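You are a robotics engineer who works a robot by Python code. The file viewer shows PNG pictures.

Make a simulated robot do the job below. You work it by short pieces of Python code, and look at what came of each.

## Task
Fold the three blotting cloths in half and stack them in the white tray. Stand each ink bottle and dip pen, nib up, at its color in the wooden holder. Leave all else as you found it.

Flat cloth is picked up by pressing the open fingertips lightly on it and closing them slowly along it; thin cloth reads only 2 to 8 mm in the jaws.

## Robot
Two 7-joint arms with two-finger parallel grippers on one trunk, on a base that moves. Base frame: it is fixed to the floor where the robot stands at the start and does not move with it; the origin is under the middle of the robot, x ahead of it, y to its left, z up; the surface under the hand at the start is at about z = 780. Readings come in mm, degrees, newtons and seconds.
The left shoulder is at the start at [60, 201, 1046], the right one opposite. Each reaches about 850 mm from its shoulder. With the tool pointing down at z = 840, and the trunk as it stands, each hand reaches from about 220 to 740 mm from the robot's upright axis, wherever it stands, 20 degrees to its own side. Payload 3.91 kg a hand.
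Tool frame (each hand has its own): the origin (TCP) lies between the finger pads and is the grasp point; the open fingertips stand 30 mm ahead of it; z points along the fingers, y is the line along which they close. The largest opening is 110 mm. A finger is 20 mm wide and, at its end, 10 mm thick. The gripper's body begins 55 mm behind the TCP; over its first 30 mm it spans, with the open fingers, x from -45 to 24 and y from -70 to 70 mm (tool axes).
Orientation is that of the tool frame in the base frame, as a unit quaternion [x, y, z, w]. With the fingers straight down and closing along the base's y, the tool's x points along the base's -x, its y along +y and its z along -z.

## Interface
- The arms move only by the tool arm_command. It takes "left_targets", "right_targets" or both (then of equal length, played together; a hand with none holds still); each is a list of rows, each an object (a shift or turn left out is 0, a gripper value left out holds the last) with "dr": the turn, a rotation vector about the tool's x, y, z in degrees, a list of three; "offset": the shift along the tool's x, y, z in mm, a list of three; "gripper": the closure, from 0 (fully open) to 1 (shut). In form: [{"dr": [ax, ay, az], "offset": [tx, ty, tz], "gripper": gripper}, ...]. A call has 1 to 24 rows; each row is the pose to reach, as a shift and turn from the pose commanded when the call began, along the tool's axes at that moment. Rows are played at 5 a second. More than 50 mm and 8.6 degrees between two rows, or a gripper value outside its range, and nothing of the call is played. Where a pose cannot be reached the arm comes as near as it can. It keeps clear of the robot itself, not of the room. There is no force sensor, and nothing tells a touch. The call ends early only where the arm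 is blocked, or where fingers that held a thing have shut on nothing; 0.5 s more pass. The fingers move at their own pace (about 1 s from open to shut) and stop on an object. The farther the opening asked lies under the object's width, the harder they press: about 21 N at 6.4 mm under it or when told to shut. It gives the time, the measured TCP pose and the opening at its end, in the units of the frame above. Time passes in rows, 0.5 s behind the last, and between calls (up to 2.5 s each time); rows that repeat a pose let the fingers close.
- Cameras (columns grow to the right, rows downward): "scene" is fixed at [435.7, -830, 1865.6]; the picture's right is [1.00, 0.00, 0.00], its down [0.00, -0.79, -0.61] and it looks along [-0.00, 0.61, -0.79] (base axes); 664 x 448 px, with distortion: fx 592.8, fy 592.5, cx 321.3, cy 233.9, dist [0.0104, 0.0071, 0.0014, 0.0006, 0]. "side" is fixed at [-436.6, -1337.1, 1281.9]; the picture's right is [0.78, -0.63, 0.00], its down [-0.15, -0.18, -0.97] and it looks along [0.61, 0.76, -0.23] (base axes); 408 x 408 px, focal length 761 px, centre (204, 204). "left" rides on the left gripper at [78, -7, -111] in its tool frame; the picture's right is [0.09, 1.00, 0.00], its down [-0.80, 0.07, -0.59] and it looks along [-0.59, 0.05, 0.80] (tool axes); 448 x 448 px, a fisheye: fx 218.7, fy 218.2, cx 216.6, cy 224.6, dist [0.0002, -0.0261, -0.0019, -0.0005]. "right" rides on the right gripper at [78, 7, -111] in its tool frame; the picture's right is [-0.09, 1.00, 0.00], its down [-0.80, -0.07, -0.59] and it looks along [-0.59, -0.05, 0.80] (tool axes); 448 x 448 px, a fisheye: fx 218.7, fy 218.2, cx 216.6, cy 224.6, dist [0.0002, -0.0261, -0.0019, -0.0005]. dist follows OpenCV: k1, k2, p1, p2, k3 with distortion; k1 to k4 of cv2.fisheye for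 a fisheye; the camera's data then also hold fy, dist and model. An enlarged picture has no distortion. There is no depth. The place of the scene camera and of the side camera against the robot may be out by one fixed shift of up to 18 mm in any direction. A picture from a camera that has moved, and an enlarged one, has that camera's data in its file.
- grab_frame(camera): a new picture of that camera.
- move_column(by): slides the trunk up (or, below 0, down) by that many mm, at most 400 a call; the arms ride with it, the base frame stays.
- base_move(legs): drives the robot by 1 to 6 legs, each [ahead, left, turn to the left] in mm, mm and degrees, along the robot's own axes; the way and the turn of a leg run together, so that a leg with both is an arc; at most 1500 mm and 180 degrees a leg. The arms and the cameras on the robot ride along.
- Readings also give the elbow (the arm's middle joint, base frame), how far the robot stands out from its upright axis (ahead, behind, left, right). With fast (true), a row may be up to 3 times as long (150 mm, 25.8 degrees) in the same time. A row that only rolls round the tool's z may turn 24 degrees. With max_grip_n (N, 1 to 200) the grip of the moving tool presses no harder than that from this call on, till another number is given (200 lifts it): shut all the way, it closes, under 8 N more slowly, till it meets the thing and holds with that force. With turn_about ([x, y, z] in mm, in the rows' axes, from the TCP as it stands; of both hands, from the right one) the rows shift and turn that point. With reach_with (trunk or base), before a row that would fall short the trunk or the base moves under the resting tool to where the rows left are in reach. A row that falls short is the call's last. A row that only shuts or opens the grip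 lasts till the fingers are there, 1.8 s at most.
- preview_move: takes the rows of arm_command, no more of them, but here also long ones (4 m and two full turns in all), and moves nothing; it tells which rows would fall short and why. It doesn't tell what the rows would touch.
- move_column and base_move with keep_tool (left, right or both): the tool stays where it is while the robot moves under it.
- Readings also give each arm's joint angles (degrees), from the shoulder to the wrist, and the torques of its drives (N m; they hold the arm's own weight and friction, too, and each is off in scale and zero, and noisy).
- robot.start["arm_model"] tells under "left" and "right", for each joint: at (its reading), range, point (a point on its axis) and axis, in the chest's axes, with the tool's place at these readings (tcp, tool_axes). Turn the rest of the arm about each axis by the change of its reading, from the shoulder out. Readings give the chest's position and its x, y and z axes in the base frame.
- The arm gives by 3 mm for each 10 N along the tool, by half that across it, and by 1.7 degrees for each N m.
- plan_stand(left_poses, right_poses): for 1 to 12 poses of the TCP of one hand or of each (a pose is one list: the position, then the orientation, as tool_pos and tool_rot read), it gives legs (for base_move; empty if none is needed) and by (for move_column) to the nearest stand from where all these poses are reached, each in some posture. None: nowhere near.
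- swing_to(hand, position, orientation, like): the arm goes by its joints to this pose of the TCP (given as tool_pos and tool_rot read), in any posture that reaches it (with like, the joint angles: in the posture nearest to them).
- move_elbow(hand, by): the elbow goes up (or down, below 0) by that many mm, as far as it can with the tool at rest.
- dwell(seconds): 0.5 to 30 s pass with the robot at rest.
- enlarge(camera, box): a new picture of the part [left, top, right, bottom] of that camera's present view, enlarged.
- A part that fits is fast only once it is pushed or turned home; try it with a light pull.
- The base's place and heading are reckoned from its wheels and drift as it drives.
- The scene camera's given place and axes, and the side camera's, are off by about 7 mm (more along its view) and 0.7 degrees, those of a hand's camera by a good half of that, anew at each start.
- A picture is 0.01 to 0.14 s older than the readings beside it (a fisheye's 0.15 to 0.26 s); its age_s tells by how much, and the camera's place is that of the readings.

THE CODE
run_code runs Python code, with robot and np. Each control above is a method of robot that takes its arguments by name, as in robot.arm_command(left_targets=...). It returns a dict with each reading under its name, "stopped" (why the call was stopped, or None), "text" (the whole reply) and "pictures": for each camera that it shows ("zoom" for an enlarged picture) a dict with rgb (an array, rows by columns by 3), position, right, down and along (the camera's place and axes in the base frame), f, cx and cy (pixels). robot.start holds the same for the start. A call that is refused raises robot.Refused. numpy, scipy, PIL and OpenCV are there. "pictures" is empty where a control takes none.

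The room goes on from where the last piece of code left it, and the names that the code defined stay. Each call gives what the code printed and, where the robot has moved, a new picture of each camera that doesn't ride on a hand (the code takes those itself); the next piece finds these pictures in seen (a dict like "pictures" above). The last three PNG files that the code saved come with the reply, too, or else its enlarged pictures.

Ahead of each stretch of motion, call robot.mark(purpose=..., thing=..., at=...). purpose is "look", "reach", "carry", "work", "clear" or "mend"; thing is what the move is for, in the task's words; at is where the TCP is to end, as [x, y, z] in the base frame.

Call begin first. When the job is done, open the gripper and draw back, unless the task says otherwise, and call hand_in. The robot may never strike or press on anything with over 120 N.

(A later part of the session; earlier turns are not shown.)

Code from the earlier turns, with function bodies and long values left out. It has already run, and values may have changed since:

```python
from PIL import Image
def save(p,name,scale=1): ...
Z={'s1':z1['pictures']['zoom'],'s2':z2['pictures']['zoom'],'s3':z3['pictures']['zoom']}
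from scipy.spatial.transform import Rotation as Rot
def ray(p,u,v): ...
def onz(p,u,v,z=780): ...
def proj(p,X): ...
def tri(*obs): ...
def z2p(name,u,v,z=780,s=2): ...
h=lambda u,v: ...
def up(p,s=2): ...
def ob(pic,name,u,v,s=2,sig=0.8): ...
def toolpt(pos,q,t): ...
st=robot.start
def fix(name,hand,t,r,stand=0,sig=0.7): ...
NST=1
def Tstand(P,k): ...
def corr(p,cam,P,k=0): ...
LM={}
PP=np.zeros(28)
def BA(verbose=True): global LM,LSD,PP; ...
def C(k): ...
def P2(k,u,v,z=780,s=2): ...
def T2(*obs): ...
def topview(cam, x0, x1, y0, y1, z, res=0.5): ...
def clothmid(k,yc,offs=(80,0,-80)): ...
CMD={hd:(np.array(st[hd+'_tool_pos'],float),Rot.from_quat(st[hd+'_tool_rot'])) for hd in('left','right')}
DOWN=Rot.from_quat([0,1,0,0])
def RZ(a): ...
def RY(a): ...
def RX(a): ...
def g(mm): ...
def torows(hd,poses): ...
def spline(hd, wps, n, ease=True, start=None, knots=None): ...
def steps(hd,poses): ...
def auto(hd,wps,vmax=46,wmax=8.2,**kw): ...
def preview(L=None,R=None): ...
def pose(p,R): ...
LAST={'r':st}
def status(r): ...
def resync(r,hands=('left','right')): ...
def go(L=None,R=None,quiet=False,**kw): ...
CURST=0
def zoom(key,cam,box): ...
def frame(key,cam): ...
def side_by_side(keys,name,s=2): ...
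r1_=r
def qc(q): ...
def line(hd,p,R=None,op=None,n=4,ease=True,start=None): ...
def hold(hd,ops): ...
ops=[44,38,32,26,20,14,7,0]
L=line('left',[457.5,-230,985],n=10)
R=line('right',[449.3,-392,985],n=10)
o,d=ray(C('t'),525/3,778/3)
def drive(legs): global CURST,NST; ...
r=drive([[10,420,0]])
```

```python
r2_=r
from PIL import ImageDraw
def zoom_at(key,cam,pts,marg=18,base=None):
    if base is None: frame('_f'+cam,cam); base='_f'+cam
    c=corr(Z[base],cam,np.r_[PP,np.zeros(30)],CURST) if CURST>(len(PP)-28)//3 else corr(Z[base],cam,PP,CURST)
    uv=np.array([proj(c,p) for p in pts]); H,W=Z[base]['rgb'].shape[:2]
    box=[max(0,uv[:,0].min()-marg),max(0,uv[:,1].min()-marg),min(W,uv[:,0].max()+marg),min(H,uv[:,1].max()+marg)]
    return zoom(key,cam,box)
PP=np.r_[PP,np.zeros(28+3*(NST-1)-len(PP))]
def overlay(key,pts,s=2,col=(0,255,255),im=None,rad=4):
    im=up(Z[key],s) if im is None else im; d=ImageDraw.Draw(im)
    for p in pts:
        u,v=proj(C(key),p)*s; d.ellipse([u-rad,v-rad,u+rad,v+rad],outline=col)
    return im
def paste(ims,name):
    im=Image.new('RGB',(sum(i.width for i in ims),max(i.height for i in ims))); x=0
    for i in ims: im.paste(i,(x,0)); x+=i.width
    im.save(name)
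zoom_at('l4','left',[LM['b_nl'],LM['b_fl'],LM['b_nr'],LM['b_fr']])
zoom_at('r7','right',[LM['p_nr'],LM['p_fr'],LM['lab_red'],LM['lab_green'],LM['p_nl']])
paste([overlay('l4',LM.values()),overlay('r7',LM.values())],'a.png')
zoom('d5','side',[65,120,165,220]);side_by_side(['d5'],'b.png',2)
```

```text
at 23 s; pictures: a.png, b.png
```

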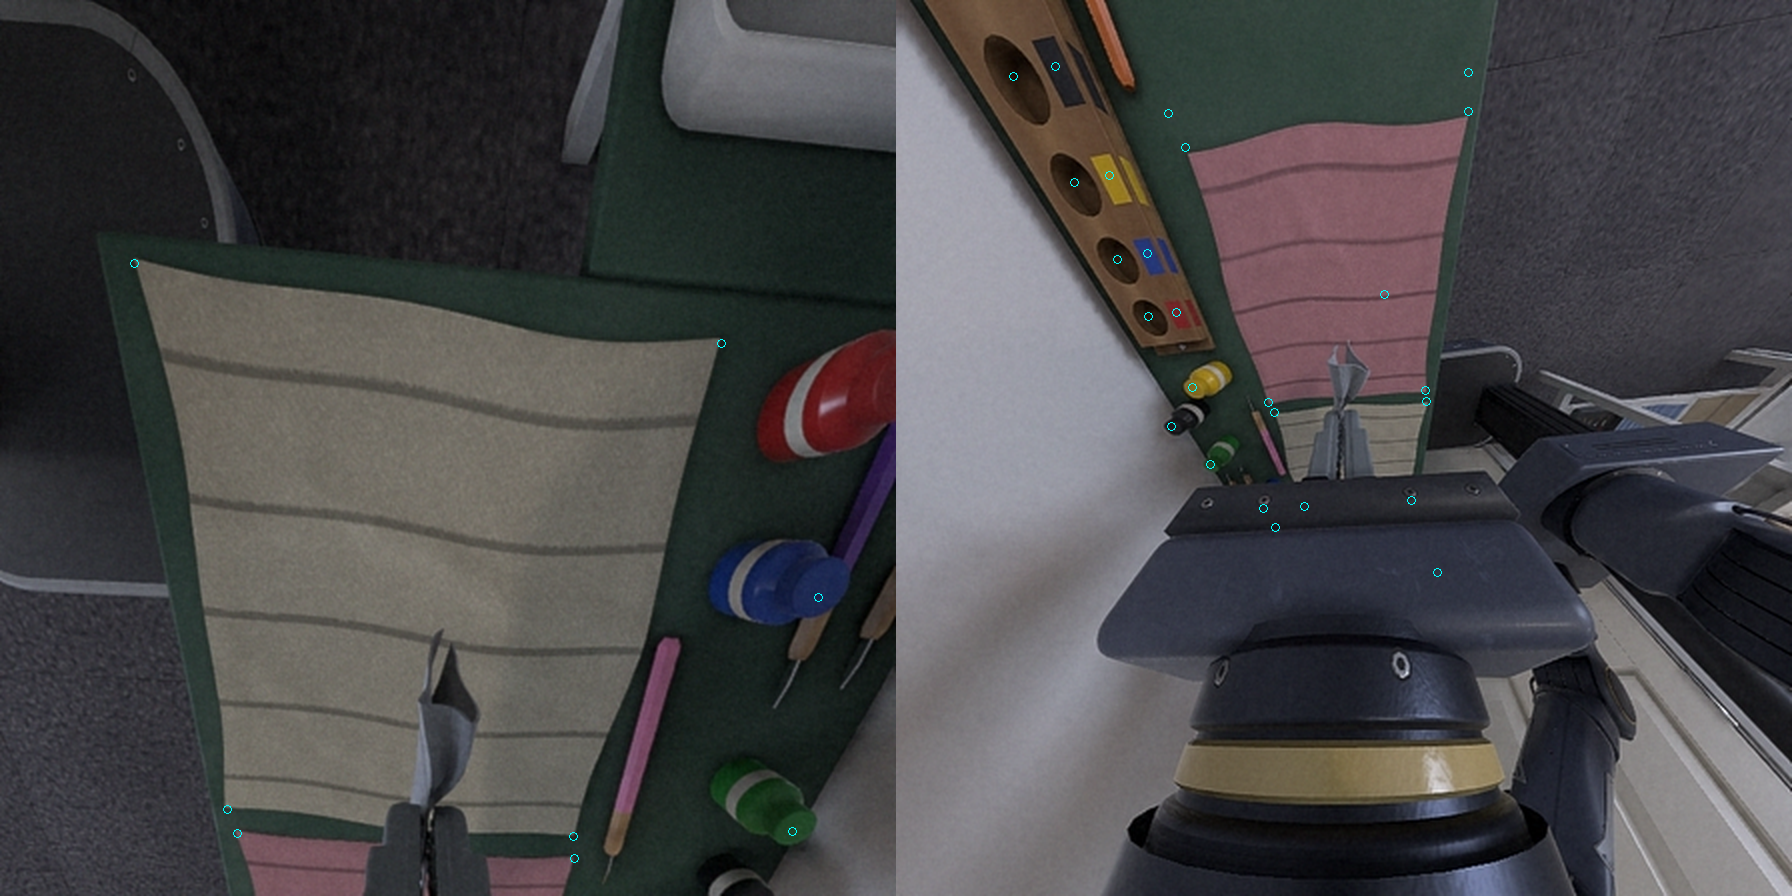

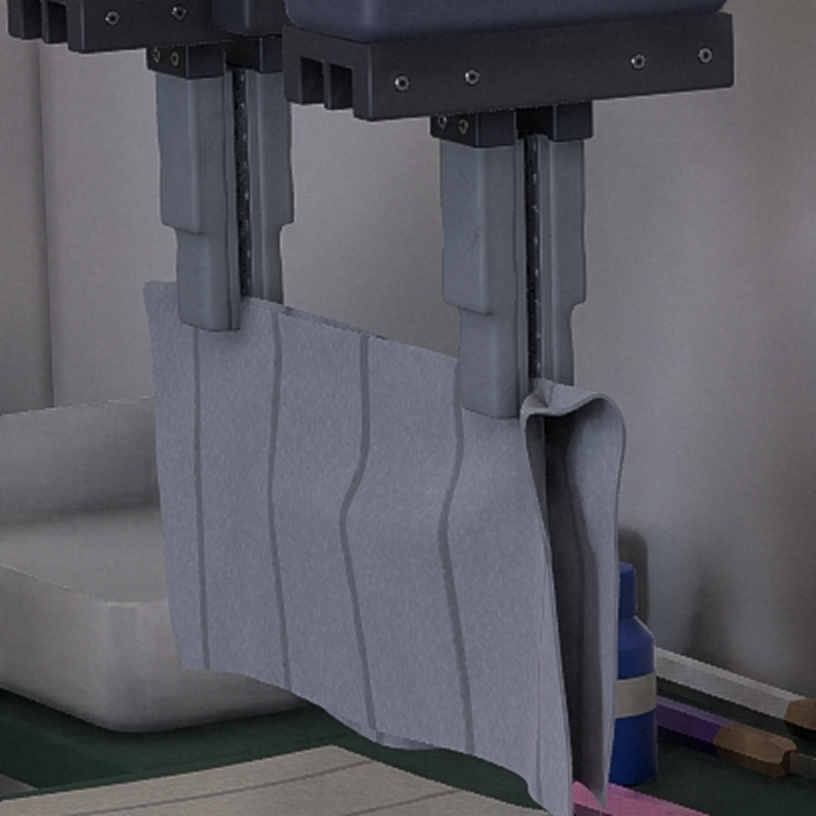

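```python
for n,q in dict(b_nl=(136,259),b_fl=(722,338),b_nr=(227,806),b_fr=(574,833),p_nl=(237,831),p_fl=(574,856)).items(): ob('l4',n,*q)
ob('l4','cap_blue',820,586,sig=1.5);ob('l4','cap_green',795,824,sig=1.5)
for n,q in dict(p_fr=(1188,153),p_nr=(1468,117),lab_black=(1058,72),lab_yellow=(1111,180),lab_blue=(1149,257)).items(): ob('r7',n,q[0]-896,q[1])
BA()
def W2T(p,R=None):
    Rm,t=Tstand(PP,CURST); q=Rm.T@(np.array(p,float)-t)
    return q if R is None else (q,Rot.from_matrix(Rm.T)*R)
def T2W(p,R=None):
    Rm,t=Tstand(PP,CURST); q=Rm@np.array(p,float)+t
    return q if R is None else (q,Rot.from_matrix(Rm)*R)
def pair(cx,cy,cz,yaw,tilt,half,op):
    # centre between the two fingertip pairs (world) -> waypoints of both hands
    out=[]
    for sgn in (1,-1):
        R=RZ(yaw)*RY(-tilt)*RZ(-90*sgn)*DOWN
        p=np.array([cx,cy,cz])+RZ(yaw).apply([0,sgn*half,0])-R.apply([0,0,30])
        out.append((*W2T(p,R),op))
    return out
def pairpath(ws,n=None,vmax=40,**kw):
    P=[pair(*w) for w in ws]; Lw=[p[0] for p in P];Rw=[p[1] for p in P]
    pts=[(CMD['left'][0]+CMD['right'][0])/2]+[(a[0]+b[0])/2 for a,b in zip(Lw,Rw)]
    s=np.r_[0,np.cumsum([max(1,np.linalg.norm(pts[i+1]-pts[i])) for i in range(len(ws))])]; s/=s[-1]
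    if n is None: n=max(auto('left',Lw,vmax,knots=s),auto('right',Rw,vmax,knots=s))
    return spline('left',Lw,n,knots=s,**kw),spline('right',Rw,n,knots=s,**kw)
HALF=81.1
L,R=pairpath([(500,330,975,-2,5,HALF,0),(590,520,968,-1.3,15,HALF,0),(680,553,950,-1.3,25,HALF,0),(716,552,920,-1.3,25,HALF,0)],n=22)
print(steps('left',L),steps('right',R),[round(np.linalg.norm(a[0]-b[0]),1) for a,b in zip(L,R)])
pv=preview(L,R);print(pv)
if 'every row' in pv:
    r=go(L,R)
    frame('L2','left');frame('R2','right');side_by_side(['L2','R2'],'a.png')
    zoom('t','side',[10,100,160,230]);side_by_side(['t'],'b.png',2)
    zoom('t2','scene',[330,5,460,135]);side_by_side(['t2'],'c.png',2)
```

```text
scene [ 0.21  1.14 -6.87  0.03  0.06  0.37]
side [-0.77  1.62  4.2  -0.26 -0.12  0.13]
left [-1.52  0.71 -6.06  0.11 -0.22  0.14]
right [-0.05 -0.98 -1.04  0.1   0.36 -0.28]
shift [ 1.25 -6.12 -6.23] cloth z 780.8 +- 0.6 stands [[-0.03 -2.39 -0.01]] rms 0.38
[32.6  3.1] [32.7  3.1] [np.float64(162.0), np.float64(162.0), np.float64(162.0), np.float64(162.1), np.float64(162.1), np.float64(162.1), np.float64(162.2), np.float64(162.2), np.float64(162.2), np.float64(162.2), np.float64(162.2), np.float64(162.2), np.float64(162.2), np.float64(162.2), np.float64(162.2), np.float64(162.2), np.float64(162.2), np.float64(162.2), np.float64(162.2), np.float64(162.2), np.float64(162.2), np.float64(162.2)]
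every row is in reach
t 28.2 stopped None base [5.1, 424.5, 0.4] chest z 1045.6
  left [703.4 635.6 948.3] err [-1.7 -0.2  1.1] rot err [ 0.2 -0.   0.2] open 2.7 elbow [331.0, 733.0, 1227.0] 
     q [8.7, 52.2, 21.8, 63.4, -49.2, 49.6, -67.2] tau [-5.39, -18.6, 3.2, -5.33, -0.43, -0.36, -0.04]
  right [700.4 474.7 949.3] err [-1.   1.1  2.1] rot err [-0.1  0.   0. ] open 2.7 elbow [354.0, 311.0, 1204.0] 
     q [-26.0, 69.6, 1.2, 42.7, -35.7, 57.4, -49.8] tau [-6.39, -17.83, 0.45, -5.04, -0.57, -0.26, -0.09]
at 29 s; pictures: scene, side, a.png, b.png, c.png
```

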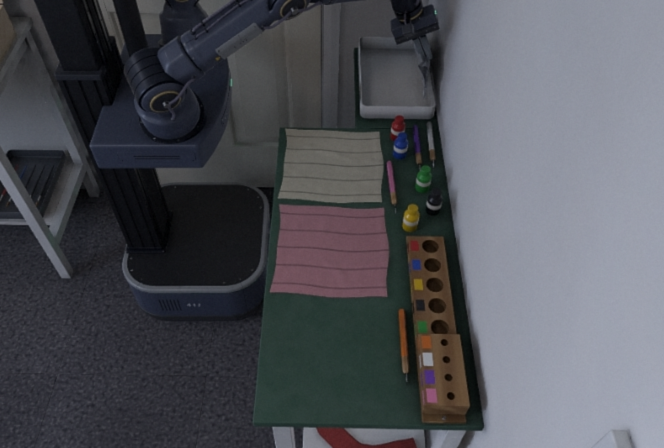

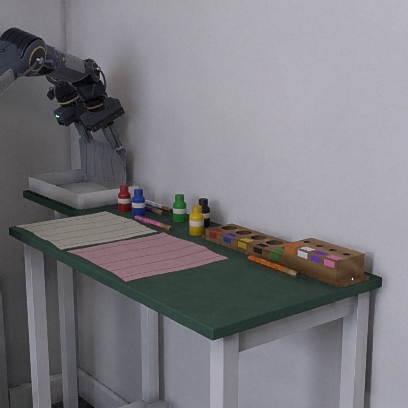

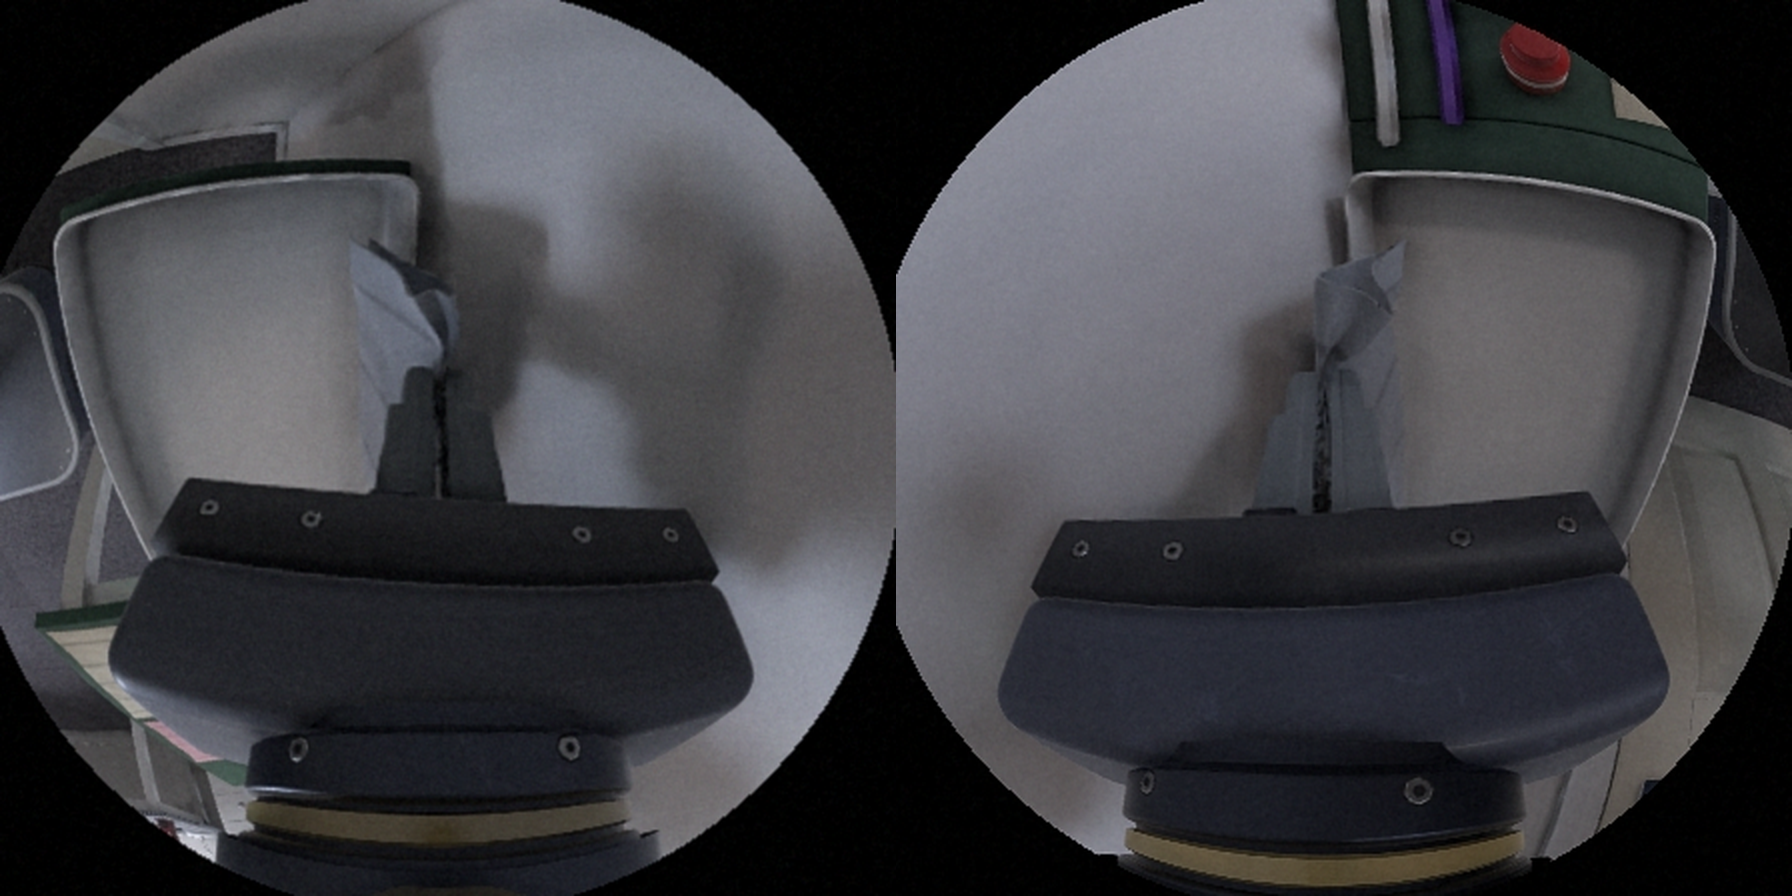

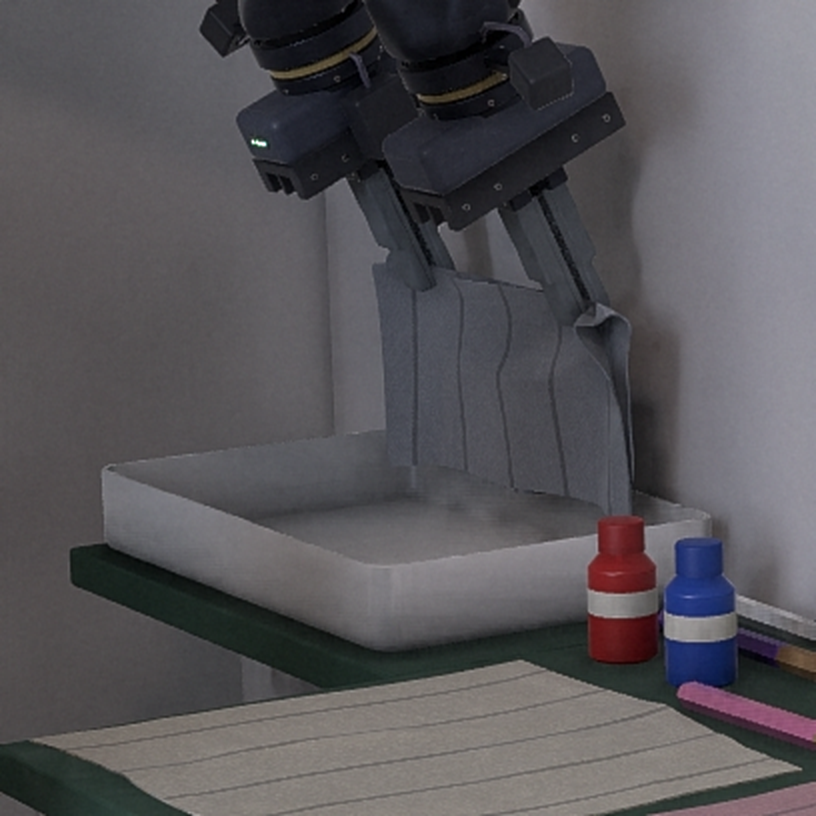

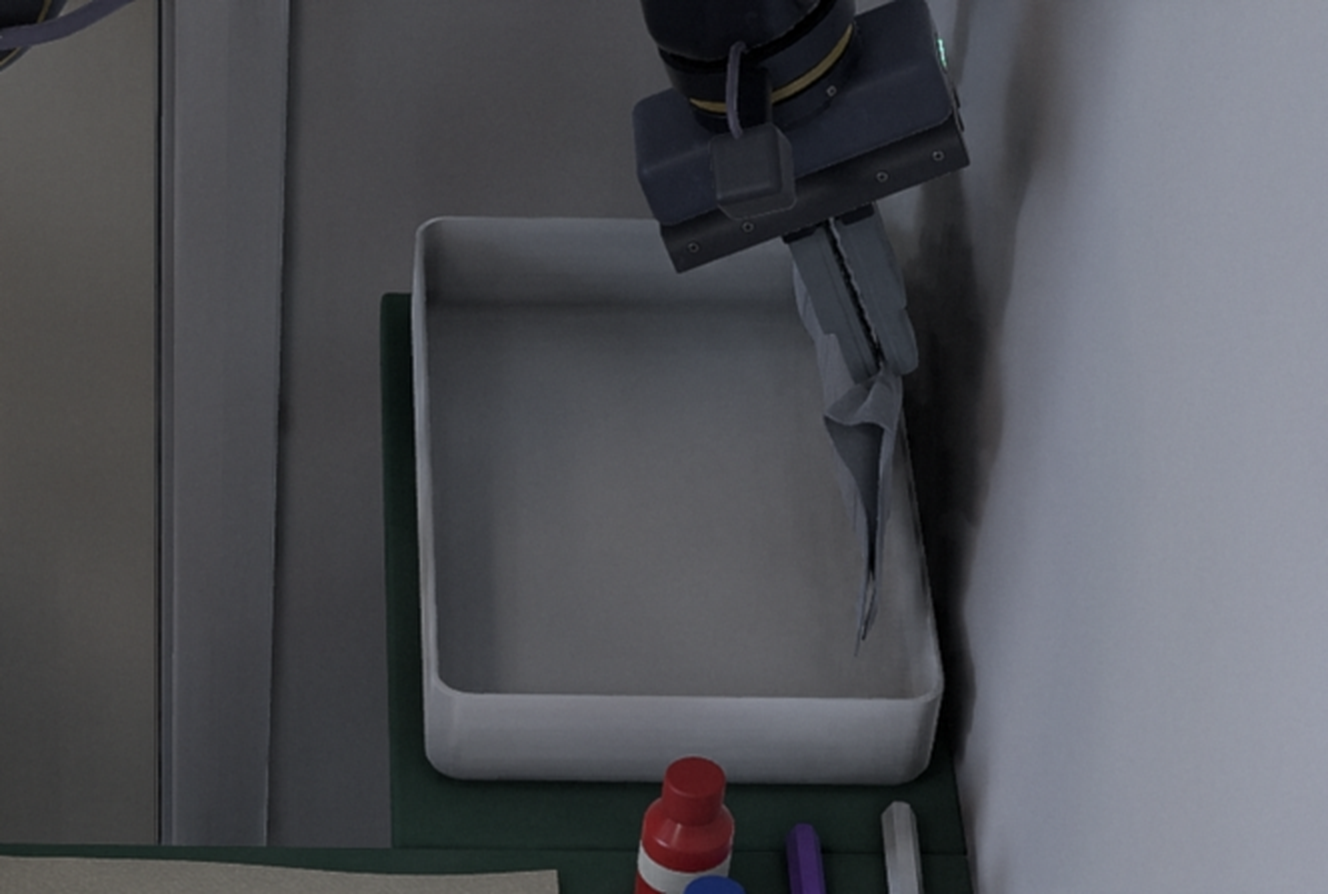

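```python
r3_=r
print(r['stands out'])
def swivel(r,hd):
    ch=np.array(r['chest position']); A=np.array(r['chest axes']); S=ch+A.T@np.array([58.5,200.5 if hd=='left' else -202.3,0.3])
    W=toolpt(r[hd+'_tool_pos'],r[hd+'_tool_rot'],[0,0,-205]); E=np.array(r[hd+'_elbow'])
    a=(W-S)/np.linalg.norm(W-S); upv=np.array([0,0,1.])-a[2]*a; upv/=np.linalg.norm(upv); lf=np.cross(upv,a); e=E-S
    return round(np.degrees(np.arctan2(e@lf,e@upv)),1),round(np.linalg.norm(W-S))
for q in (st,r1_,r2_,r3_): print(swivel(q,'left'),swivel(q,'right'))
zoom('r8','right',[205,0,345,110]);zoom('l5','left',[90,40,240,130])
side_by_side(['r8','l5'],'a.png')
```

```text
[720.0, 290.0, 390.0, 290.0]
(np.float64(14.1), 399) (np.float64(-13.6), 431)
(np.float64(40.0), 584) (np.float64(-13.1), 431)
(np.float64(39.1), 603) (np.float64(-17.5), 456)
(np.float64(37.1), 555) (np.float64(-18.9), 607)
at 29 s; pictures: a.png
```

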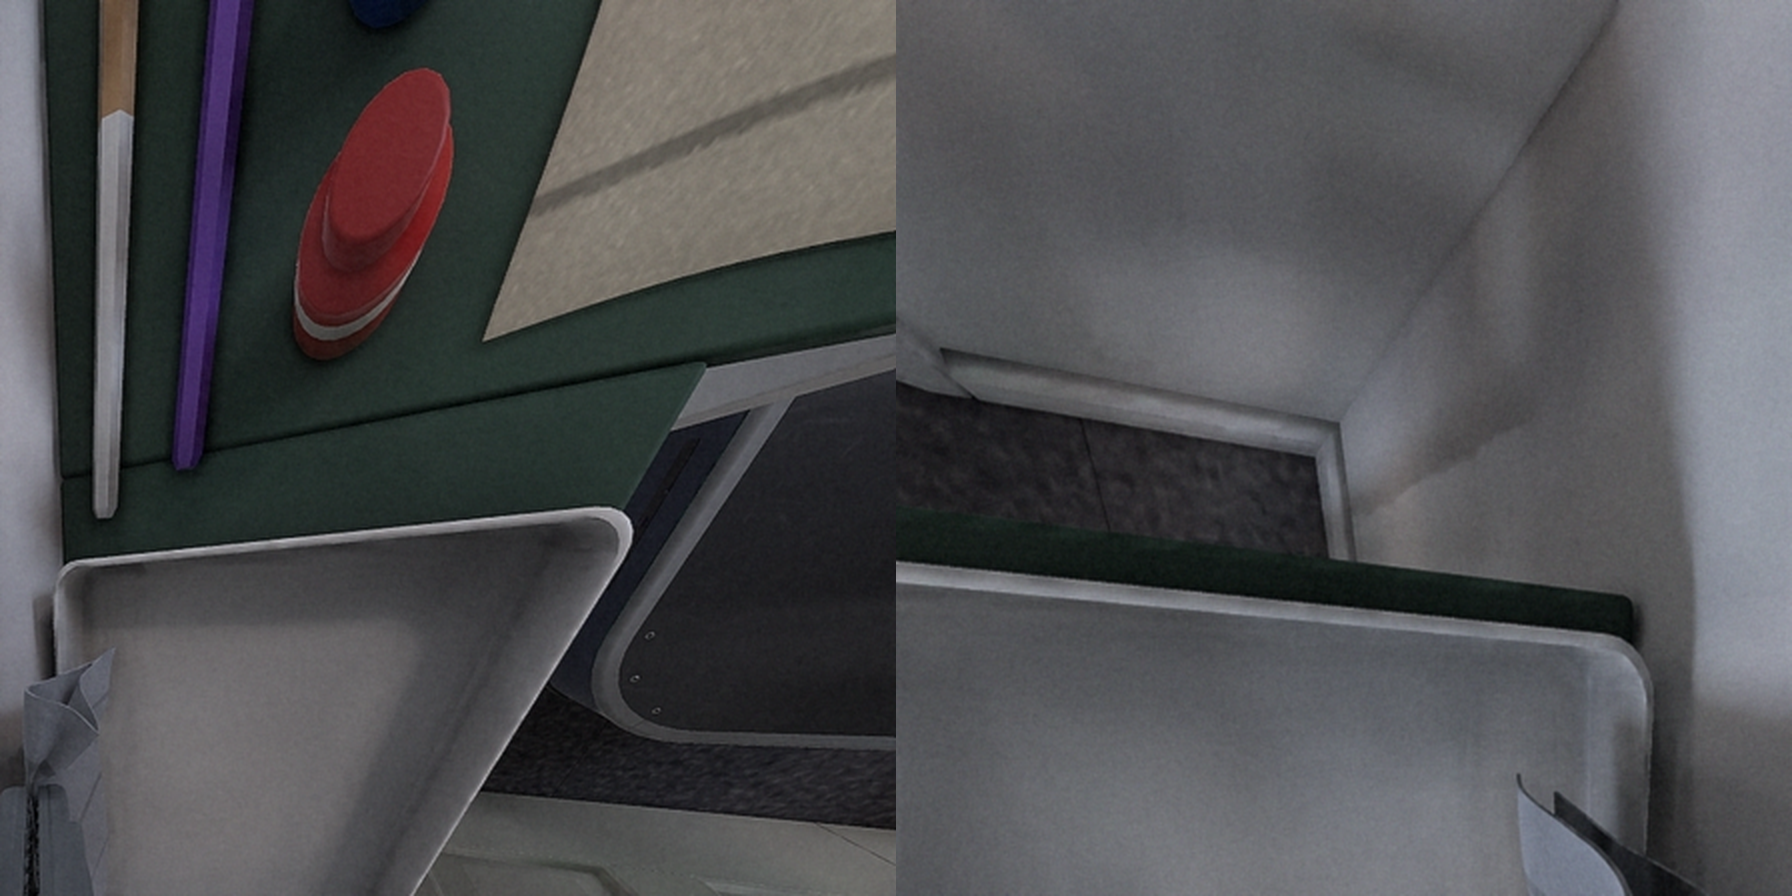

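```python
def planeline(k,a,b,s=2):
    o,d1=ray(C(k),a[0]/s,a[1]/s);_,d2=ray(C(k),b[0]/s,b[1]/s); n=np.cross(d1,d2); n/=np.linalg.norm(n); return n,n@o
pl=[planeline('l5',(1340-896,417),(1615-896,5)),planeline('d3',(311,0),(324,310)),planeline('tray',(905,0),(891,95))]
A=np.array([n[:2] for n,_ in pl]); b=np.array([d-n[2]*800 for n,d in pl]); print('room corner',np.linalg.lstsq(A,b,rcond=None)[0], np.linalg.solve(A[:2],b[:2]))
print('table far edge',P2('r8',47,30),P2('r8',62,480),'pen butts',P2('r8',105,514,z=786),P2('r8',186,465,z=786),'b_fl',P2('r8',483,341,z=780.8),LM['b_fl'])
print('rim',T2(('r8',66,567,2),('tray',986,657,2)),T2(('r8',624,516,2),('tray',394,651,2)),T2(('l5',1638-896,652,2),('tray',903,106,2)))
robot.mark(purpose='carry',thing='grey blotting cloth',at=[590,633,822])
r=robot.move_elbow(hand='left',by=30);status(r);print(r['stands out'],swivel(r,'left'))
```

```text
room corner [764.7 835.9] [765.7 837.1]
table far edge [748.  241.4 780. ] [750.5 358.  780. ] pen butts [725.4 375.  786. ] [687.1 362.7 786. ] b_fl [591.  345.9 780.8] [590.9 345.  780.8]
rim (array([735.5, 395.1, 824.3]), [2.3, 2.3]) (array([545.9, 400.3, 822.8]), [2.3, 2.3]) (array([744.4, 708.8, 820.8]), [0.6, 0.6])
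t 29.9 stopped None base [5.1, 424.5, 0.4] chest z 1046.3
  left [702.7 635.6 948.1] err [-2.4 -0.2  0.9] rot err [0.1 0.  0.2] open 2.7 elbow [328.0, 690.0, 1252.0] 
     q [-1.9, 50.5, 0.4, 63.6, -27.8, 43.5, -77.2] tau [-5.41, -18.04, 1.55, -6.39, -0.45, -0.39, -0.02]
  right [700.3 474.5 949.3] err [-1.1  0.9  2.1] rot err [0.  0.1 0. ] open 2.7 elbow [354.0, 312.0, 1204.0] 
     q [-26.0, 69.7, 1.2, 42.7, -35.7, 57.3, -49.8] tau [-6.45, -17.46, 0.38, -4.82, -0.6, -0.34, -0.04]
[720.0, 290.0, 330.0, 290.0] (np.float64(20.5), 554)
at 30 s; pictures: scene, side
```

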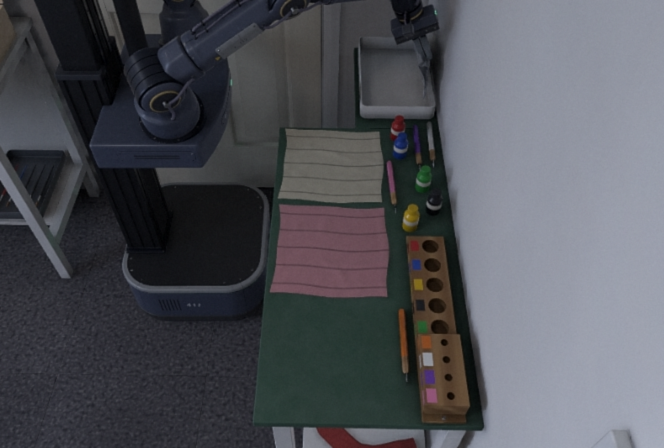

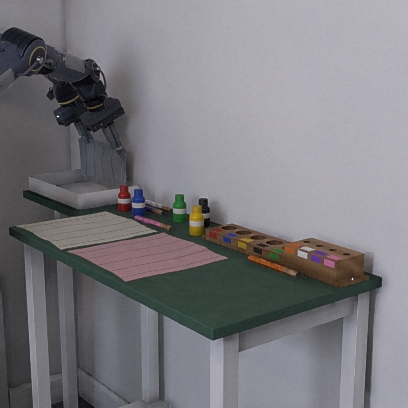

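```python
def laypath(dz=0,half=None,yc=552.5,dx=0):
    hf=HALF if half is None else half
    pts=[(718,904),(709,891),(692,880),(668,860),(642,835),(620,812),(602,797)]
    return pairpath([(x+dx,yc,z+dz,-1.3,25,hf,0) for x,z in pts],n=18)
L,R=laypath()
print(steps('left',L),preview(L,R))
r=go(L,R);print(r['stands out'],swivel(r,'left'))
def traylook():
    frame('L2','left');frame('R2','right');side_by_side(['L2','R2'],'a.png')
    zoom('t','side',[20,130,140,220]);side_by_side(['t'],'b.png',2)
    zoom('t2','scene',[335,25,455,130]);side_by_side(['t2'],'c.png',2)
traylook()
```

```text
[11.9  0. ] every row is in reach
t 35.7 stopped None base [5.1, 424.5, 0.4] chest z 1046.3
  left [588.9 636.4 825.2] err [-2.2  0.1  1. ] rot err [0.1 0.  0.2] open 2.7 elbow [320.0, 670.0, 1266.0] 
     q [-7.2, 49.0, -14.5, 96.4, -36.0, 11.6, -61.9] tau [-4.73, -15.2, 0.19, -4.0, -0.19, -0.33, -0.03]
  right [585.8 474.9 825.7] err [-1.6  0.8  1.5] rot err [0.  0.1 0. ] open 2.7 elbow [323.0, 341.0, 1234.0] 
     q [-34.9, 66.4, -11.0, 79.7, -43.6, 28.9, -23.8] tau [-5.74, -15.55, -0.73, -3.2, -0.47, 0.07, -0.01]
[610.0, 290.0, 320.0, 300.0] (np.float64(9.1), 435)
at 36 s; pictures: scene, side, a.png, b.png, c.png
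```

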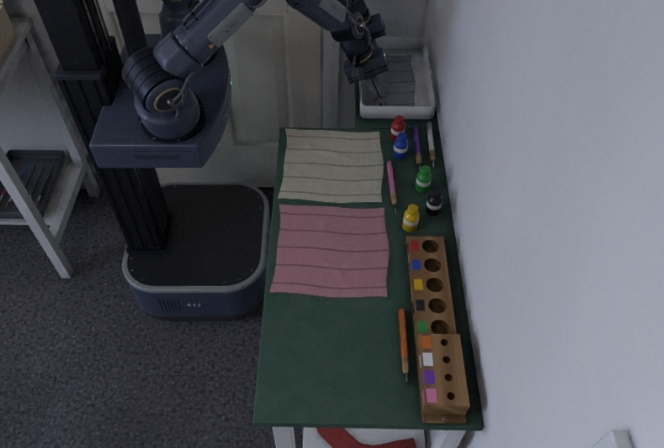

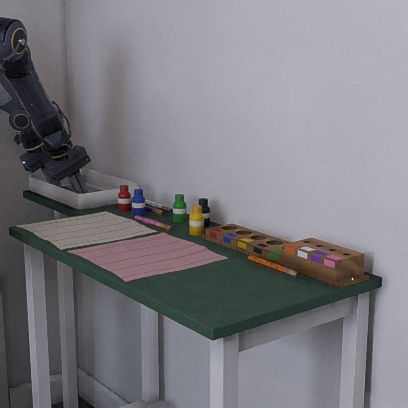

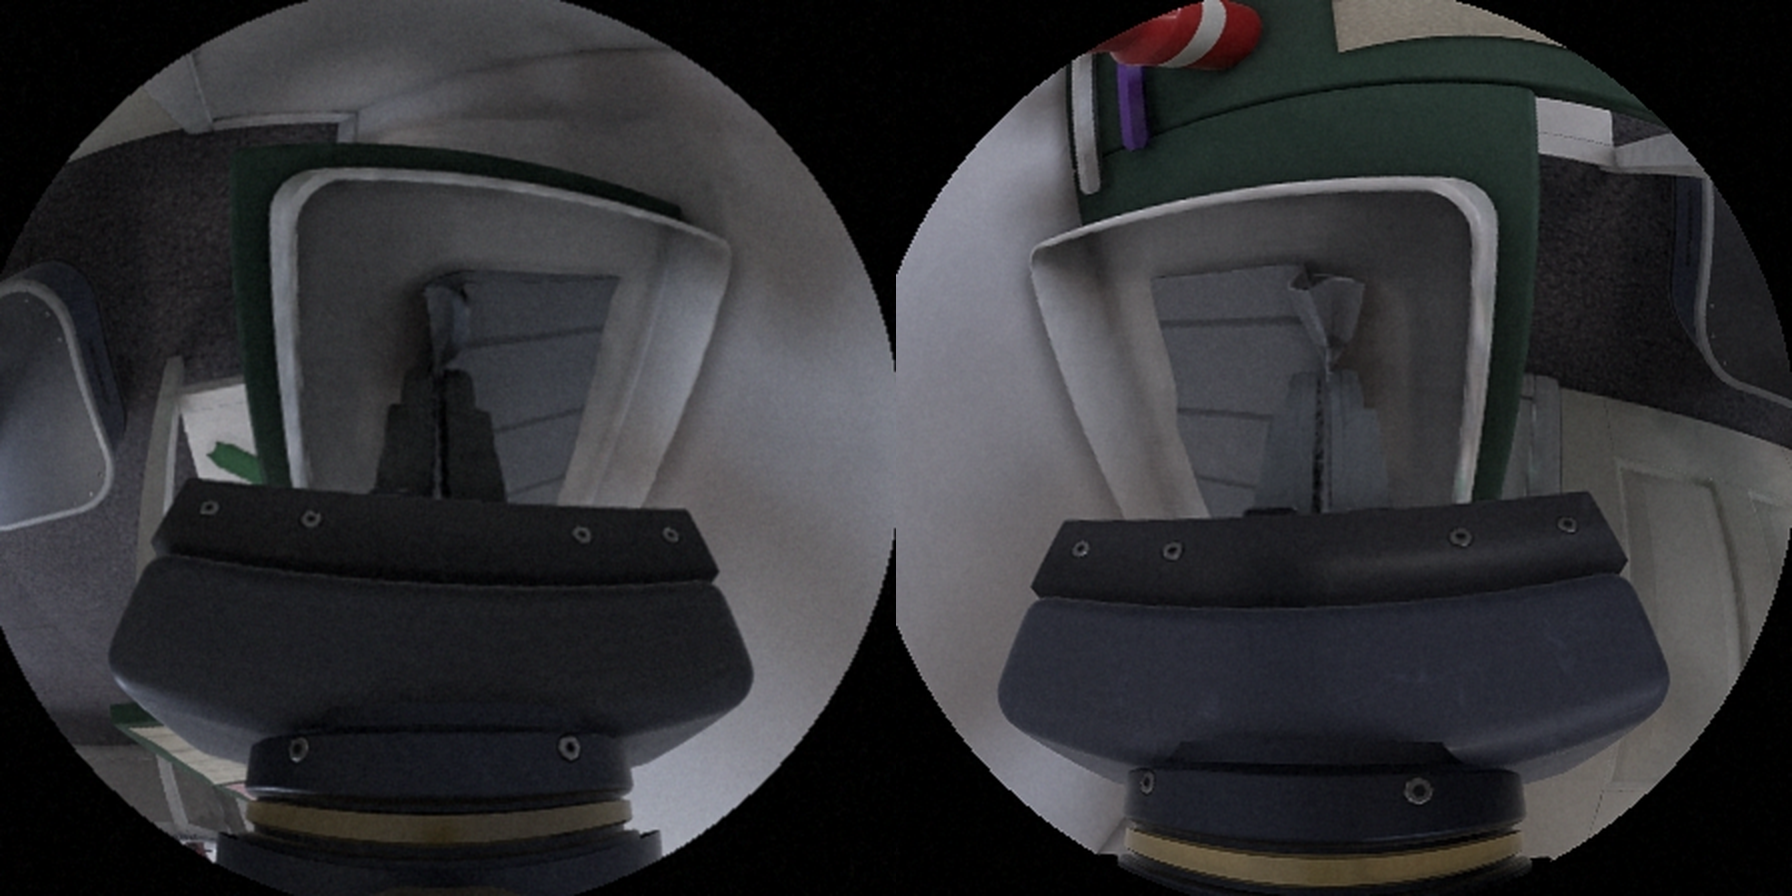

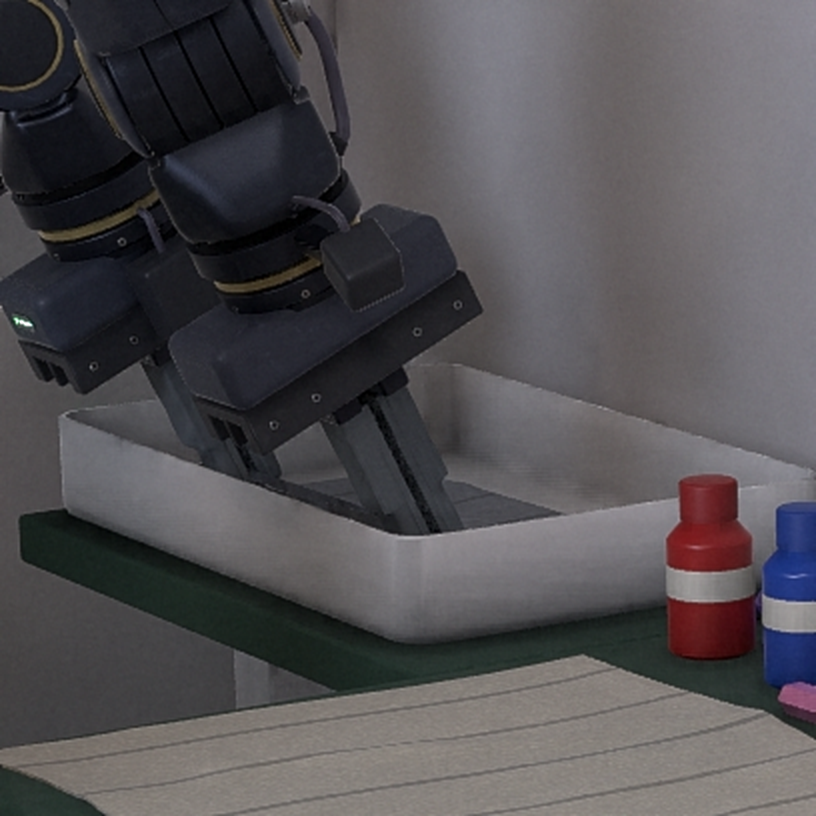

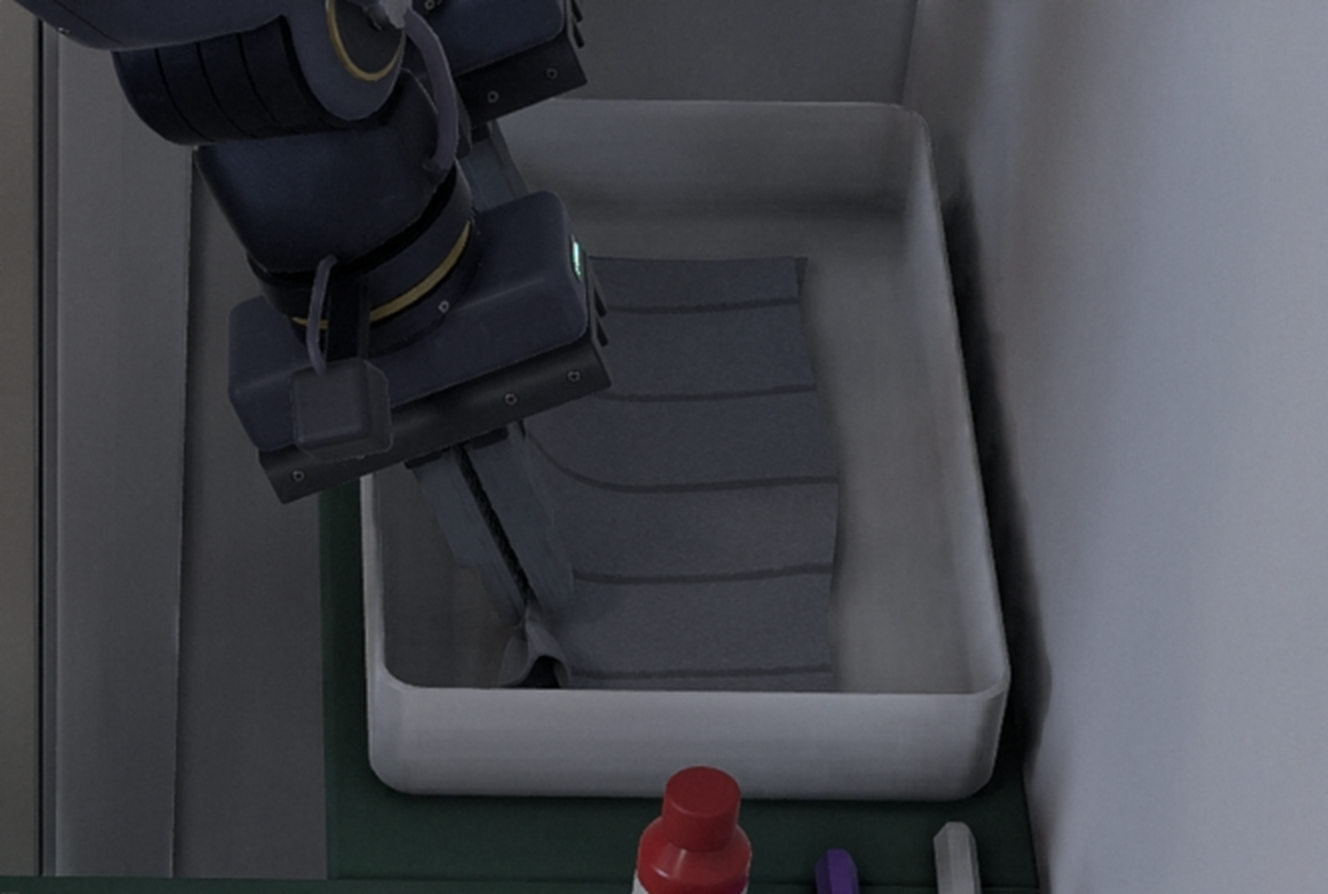

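```python
def clothmid(k,yc,offs,x0=322,x1=600):
    im,xs,ys=topview(C(k),x0,x1,yc-140,yc+140,780.8); im=im.astype(float)
    m=(im[...,0]>0.85*im[...,1])&(im.sum(-1)>130); out=[]
    for o in offs:
        j=np.argmin(abs(ys-yc-o)); col=m[:,j-8:j+9].mean(1)>.5; i=np.argmin(abs(xs-380)); a=i
        while a<len(xs)-1 and col[a:a+8].any(): a+=1
        i=np.argmin(abs(xs-550)); b=i
        while b>0 and col[max(0,b-8):b+1].any(): b-=1
        out.append((o,float(xs[a]),float(xs[b]),float(xs[a]+xs[b])/2))
    ye=[]
    for x in (420,500):
        row=m[np.argmin(abs(xs-x))]; j=len(ys)//2; a=b=j
        while a<len(ys)-1 and row[a:a+8].any(): a+=1
        while b>0 and row[max(0,b-8):b+1].any(): b-=1
        ye.append((float(ys[a]),float(ys[b]),float(ys[a]+ys[b])/2))
    return out,ye
print(clothmid('l4',226,(110,90,45,0,-45,-90)))
print(clothmid('r7',-43,(90,45,0,-45,-90,-110)))
print(clothmid('c12',-43,(90,45,0,-45,-90,-110)))
```

```text
([(110, 341.0, 591.0, 466.0), (90, 343.0, 590.5, 466.75), (45, 342.0, 591.5, 466.75), (0, 339.0, 594.5, 466.75), (-45, 338.0, 589.5, 463.75), (-90, 332.0, 583.0, 457.5)], [(99.0, 352.0, 225.5), (86.5, 345.0, 215.75)])
([(90, 334.0, 586.5, 460.25), (45, 333.5, 590.5, 462.0), (0, 330.5, 593.0, 461.75), (-45, 331.0, 585.5, 458.25), (-90, 325.5, 579.5, 452.5), (-110, 322.5, 578.5, 450.5)], [(-168.5, 87.5, -40.5), (-173.5, 83.5, -45.0)])
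([(90, 338.0, 585.5, 461.75), (45, 337.0, 587.0, 462.0), (0, 334.0, 589.5, 461.75), (-45, 333.0, 583.5, 458.25), (-90, 326.5, 577.5, 452.0), (-110, 323.5, 577.0, 450.25)], [(-168.5, 78.0, -45.25), (-174.5, 79.0, -47.75)])
at 36 s; pictures: none, as the robot has not moved
```

```python
robot.mark(purpose='clear',thing='grey blotting cloth',at=[575,633,900])
r=go(hold('left',[16]),hold('right',[16]),quiet=True)
L1,R1=pairpath([(594,552.5,815,-1.3,25,HALF,18),(582,548,865,-1.5,20,HALF,22)],n=5,ease=False)
r=go(L1,R1,quiet=True)
robot.mark(purpose='reach',thing='beige blotting cloth',at=[467,315,811])
HALF=90
L,R=pairpath([(535,470,890,-2,12,85,34),(475,290,860,-2.9,2,HALF,46),(462.9,226,815,-2.9,0,HALF,46),(462.9,225.5,795,-2.9,0,HALF,46)],n=14)
print(steps('left',L),preview(L,R))
r=go(L,R)
traylook()
```

```text
[38.5  2.9] every row is in reach
t 42.9 stopped None base [5.1, 424.5, 0.4] chest z 1046.7
  left [465.8 317.2 825.4] err [-1.6 -0.6  0.4] rot err [-0.1 -0.1  0.1] open 45.6 elbow [319.0, 503.0, 1238.0] 
     q [-35.5, 65.9, 0.1, 79.7, -22.1, 48.3, -40.7] tau [-4.69, -17.78, 1.9, -4.3, -0.04, 0.0, -0.07]
  right [457.1 138.7 826.1] err [-1.2  0.7  1.1] rot err [0.3 0.3 0.1] open 45.6 elbow [276.0, 94.0, 1283.0] 
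     q [10.4, 38.2, -2.2, 105.2, -31.2, 36.6, -73.9] tau [-5.46, -11.45, 1.22, -1.97, -0.15, -0.12, -0.01]
at 43 s; pictures: scene, side, a.png, b.png, c.png
```

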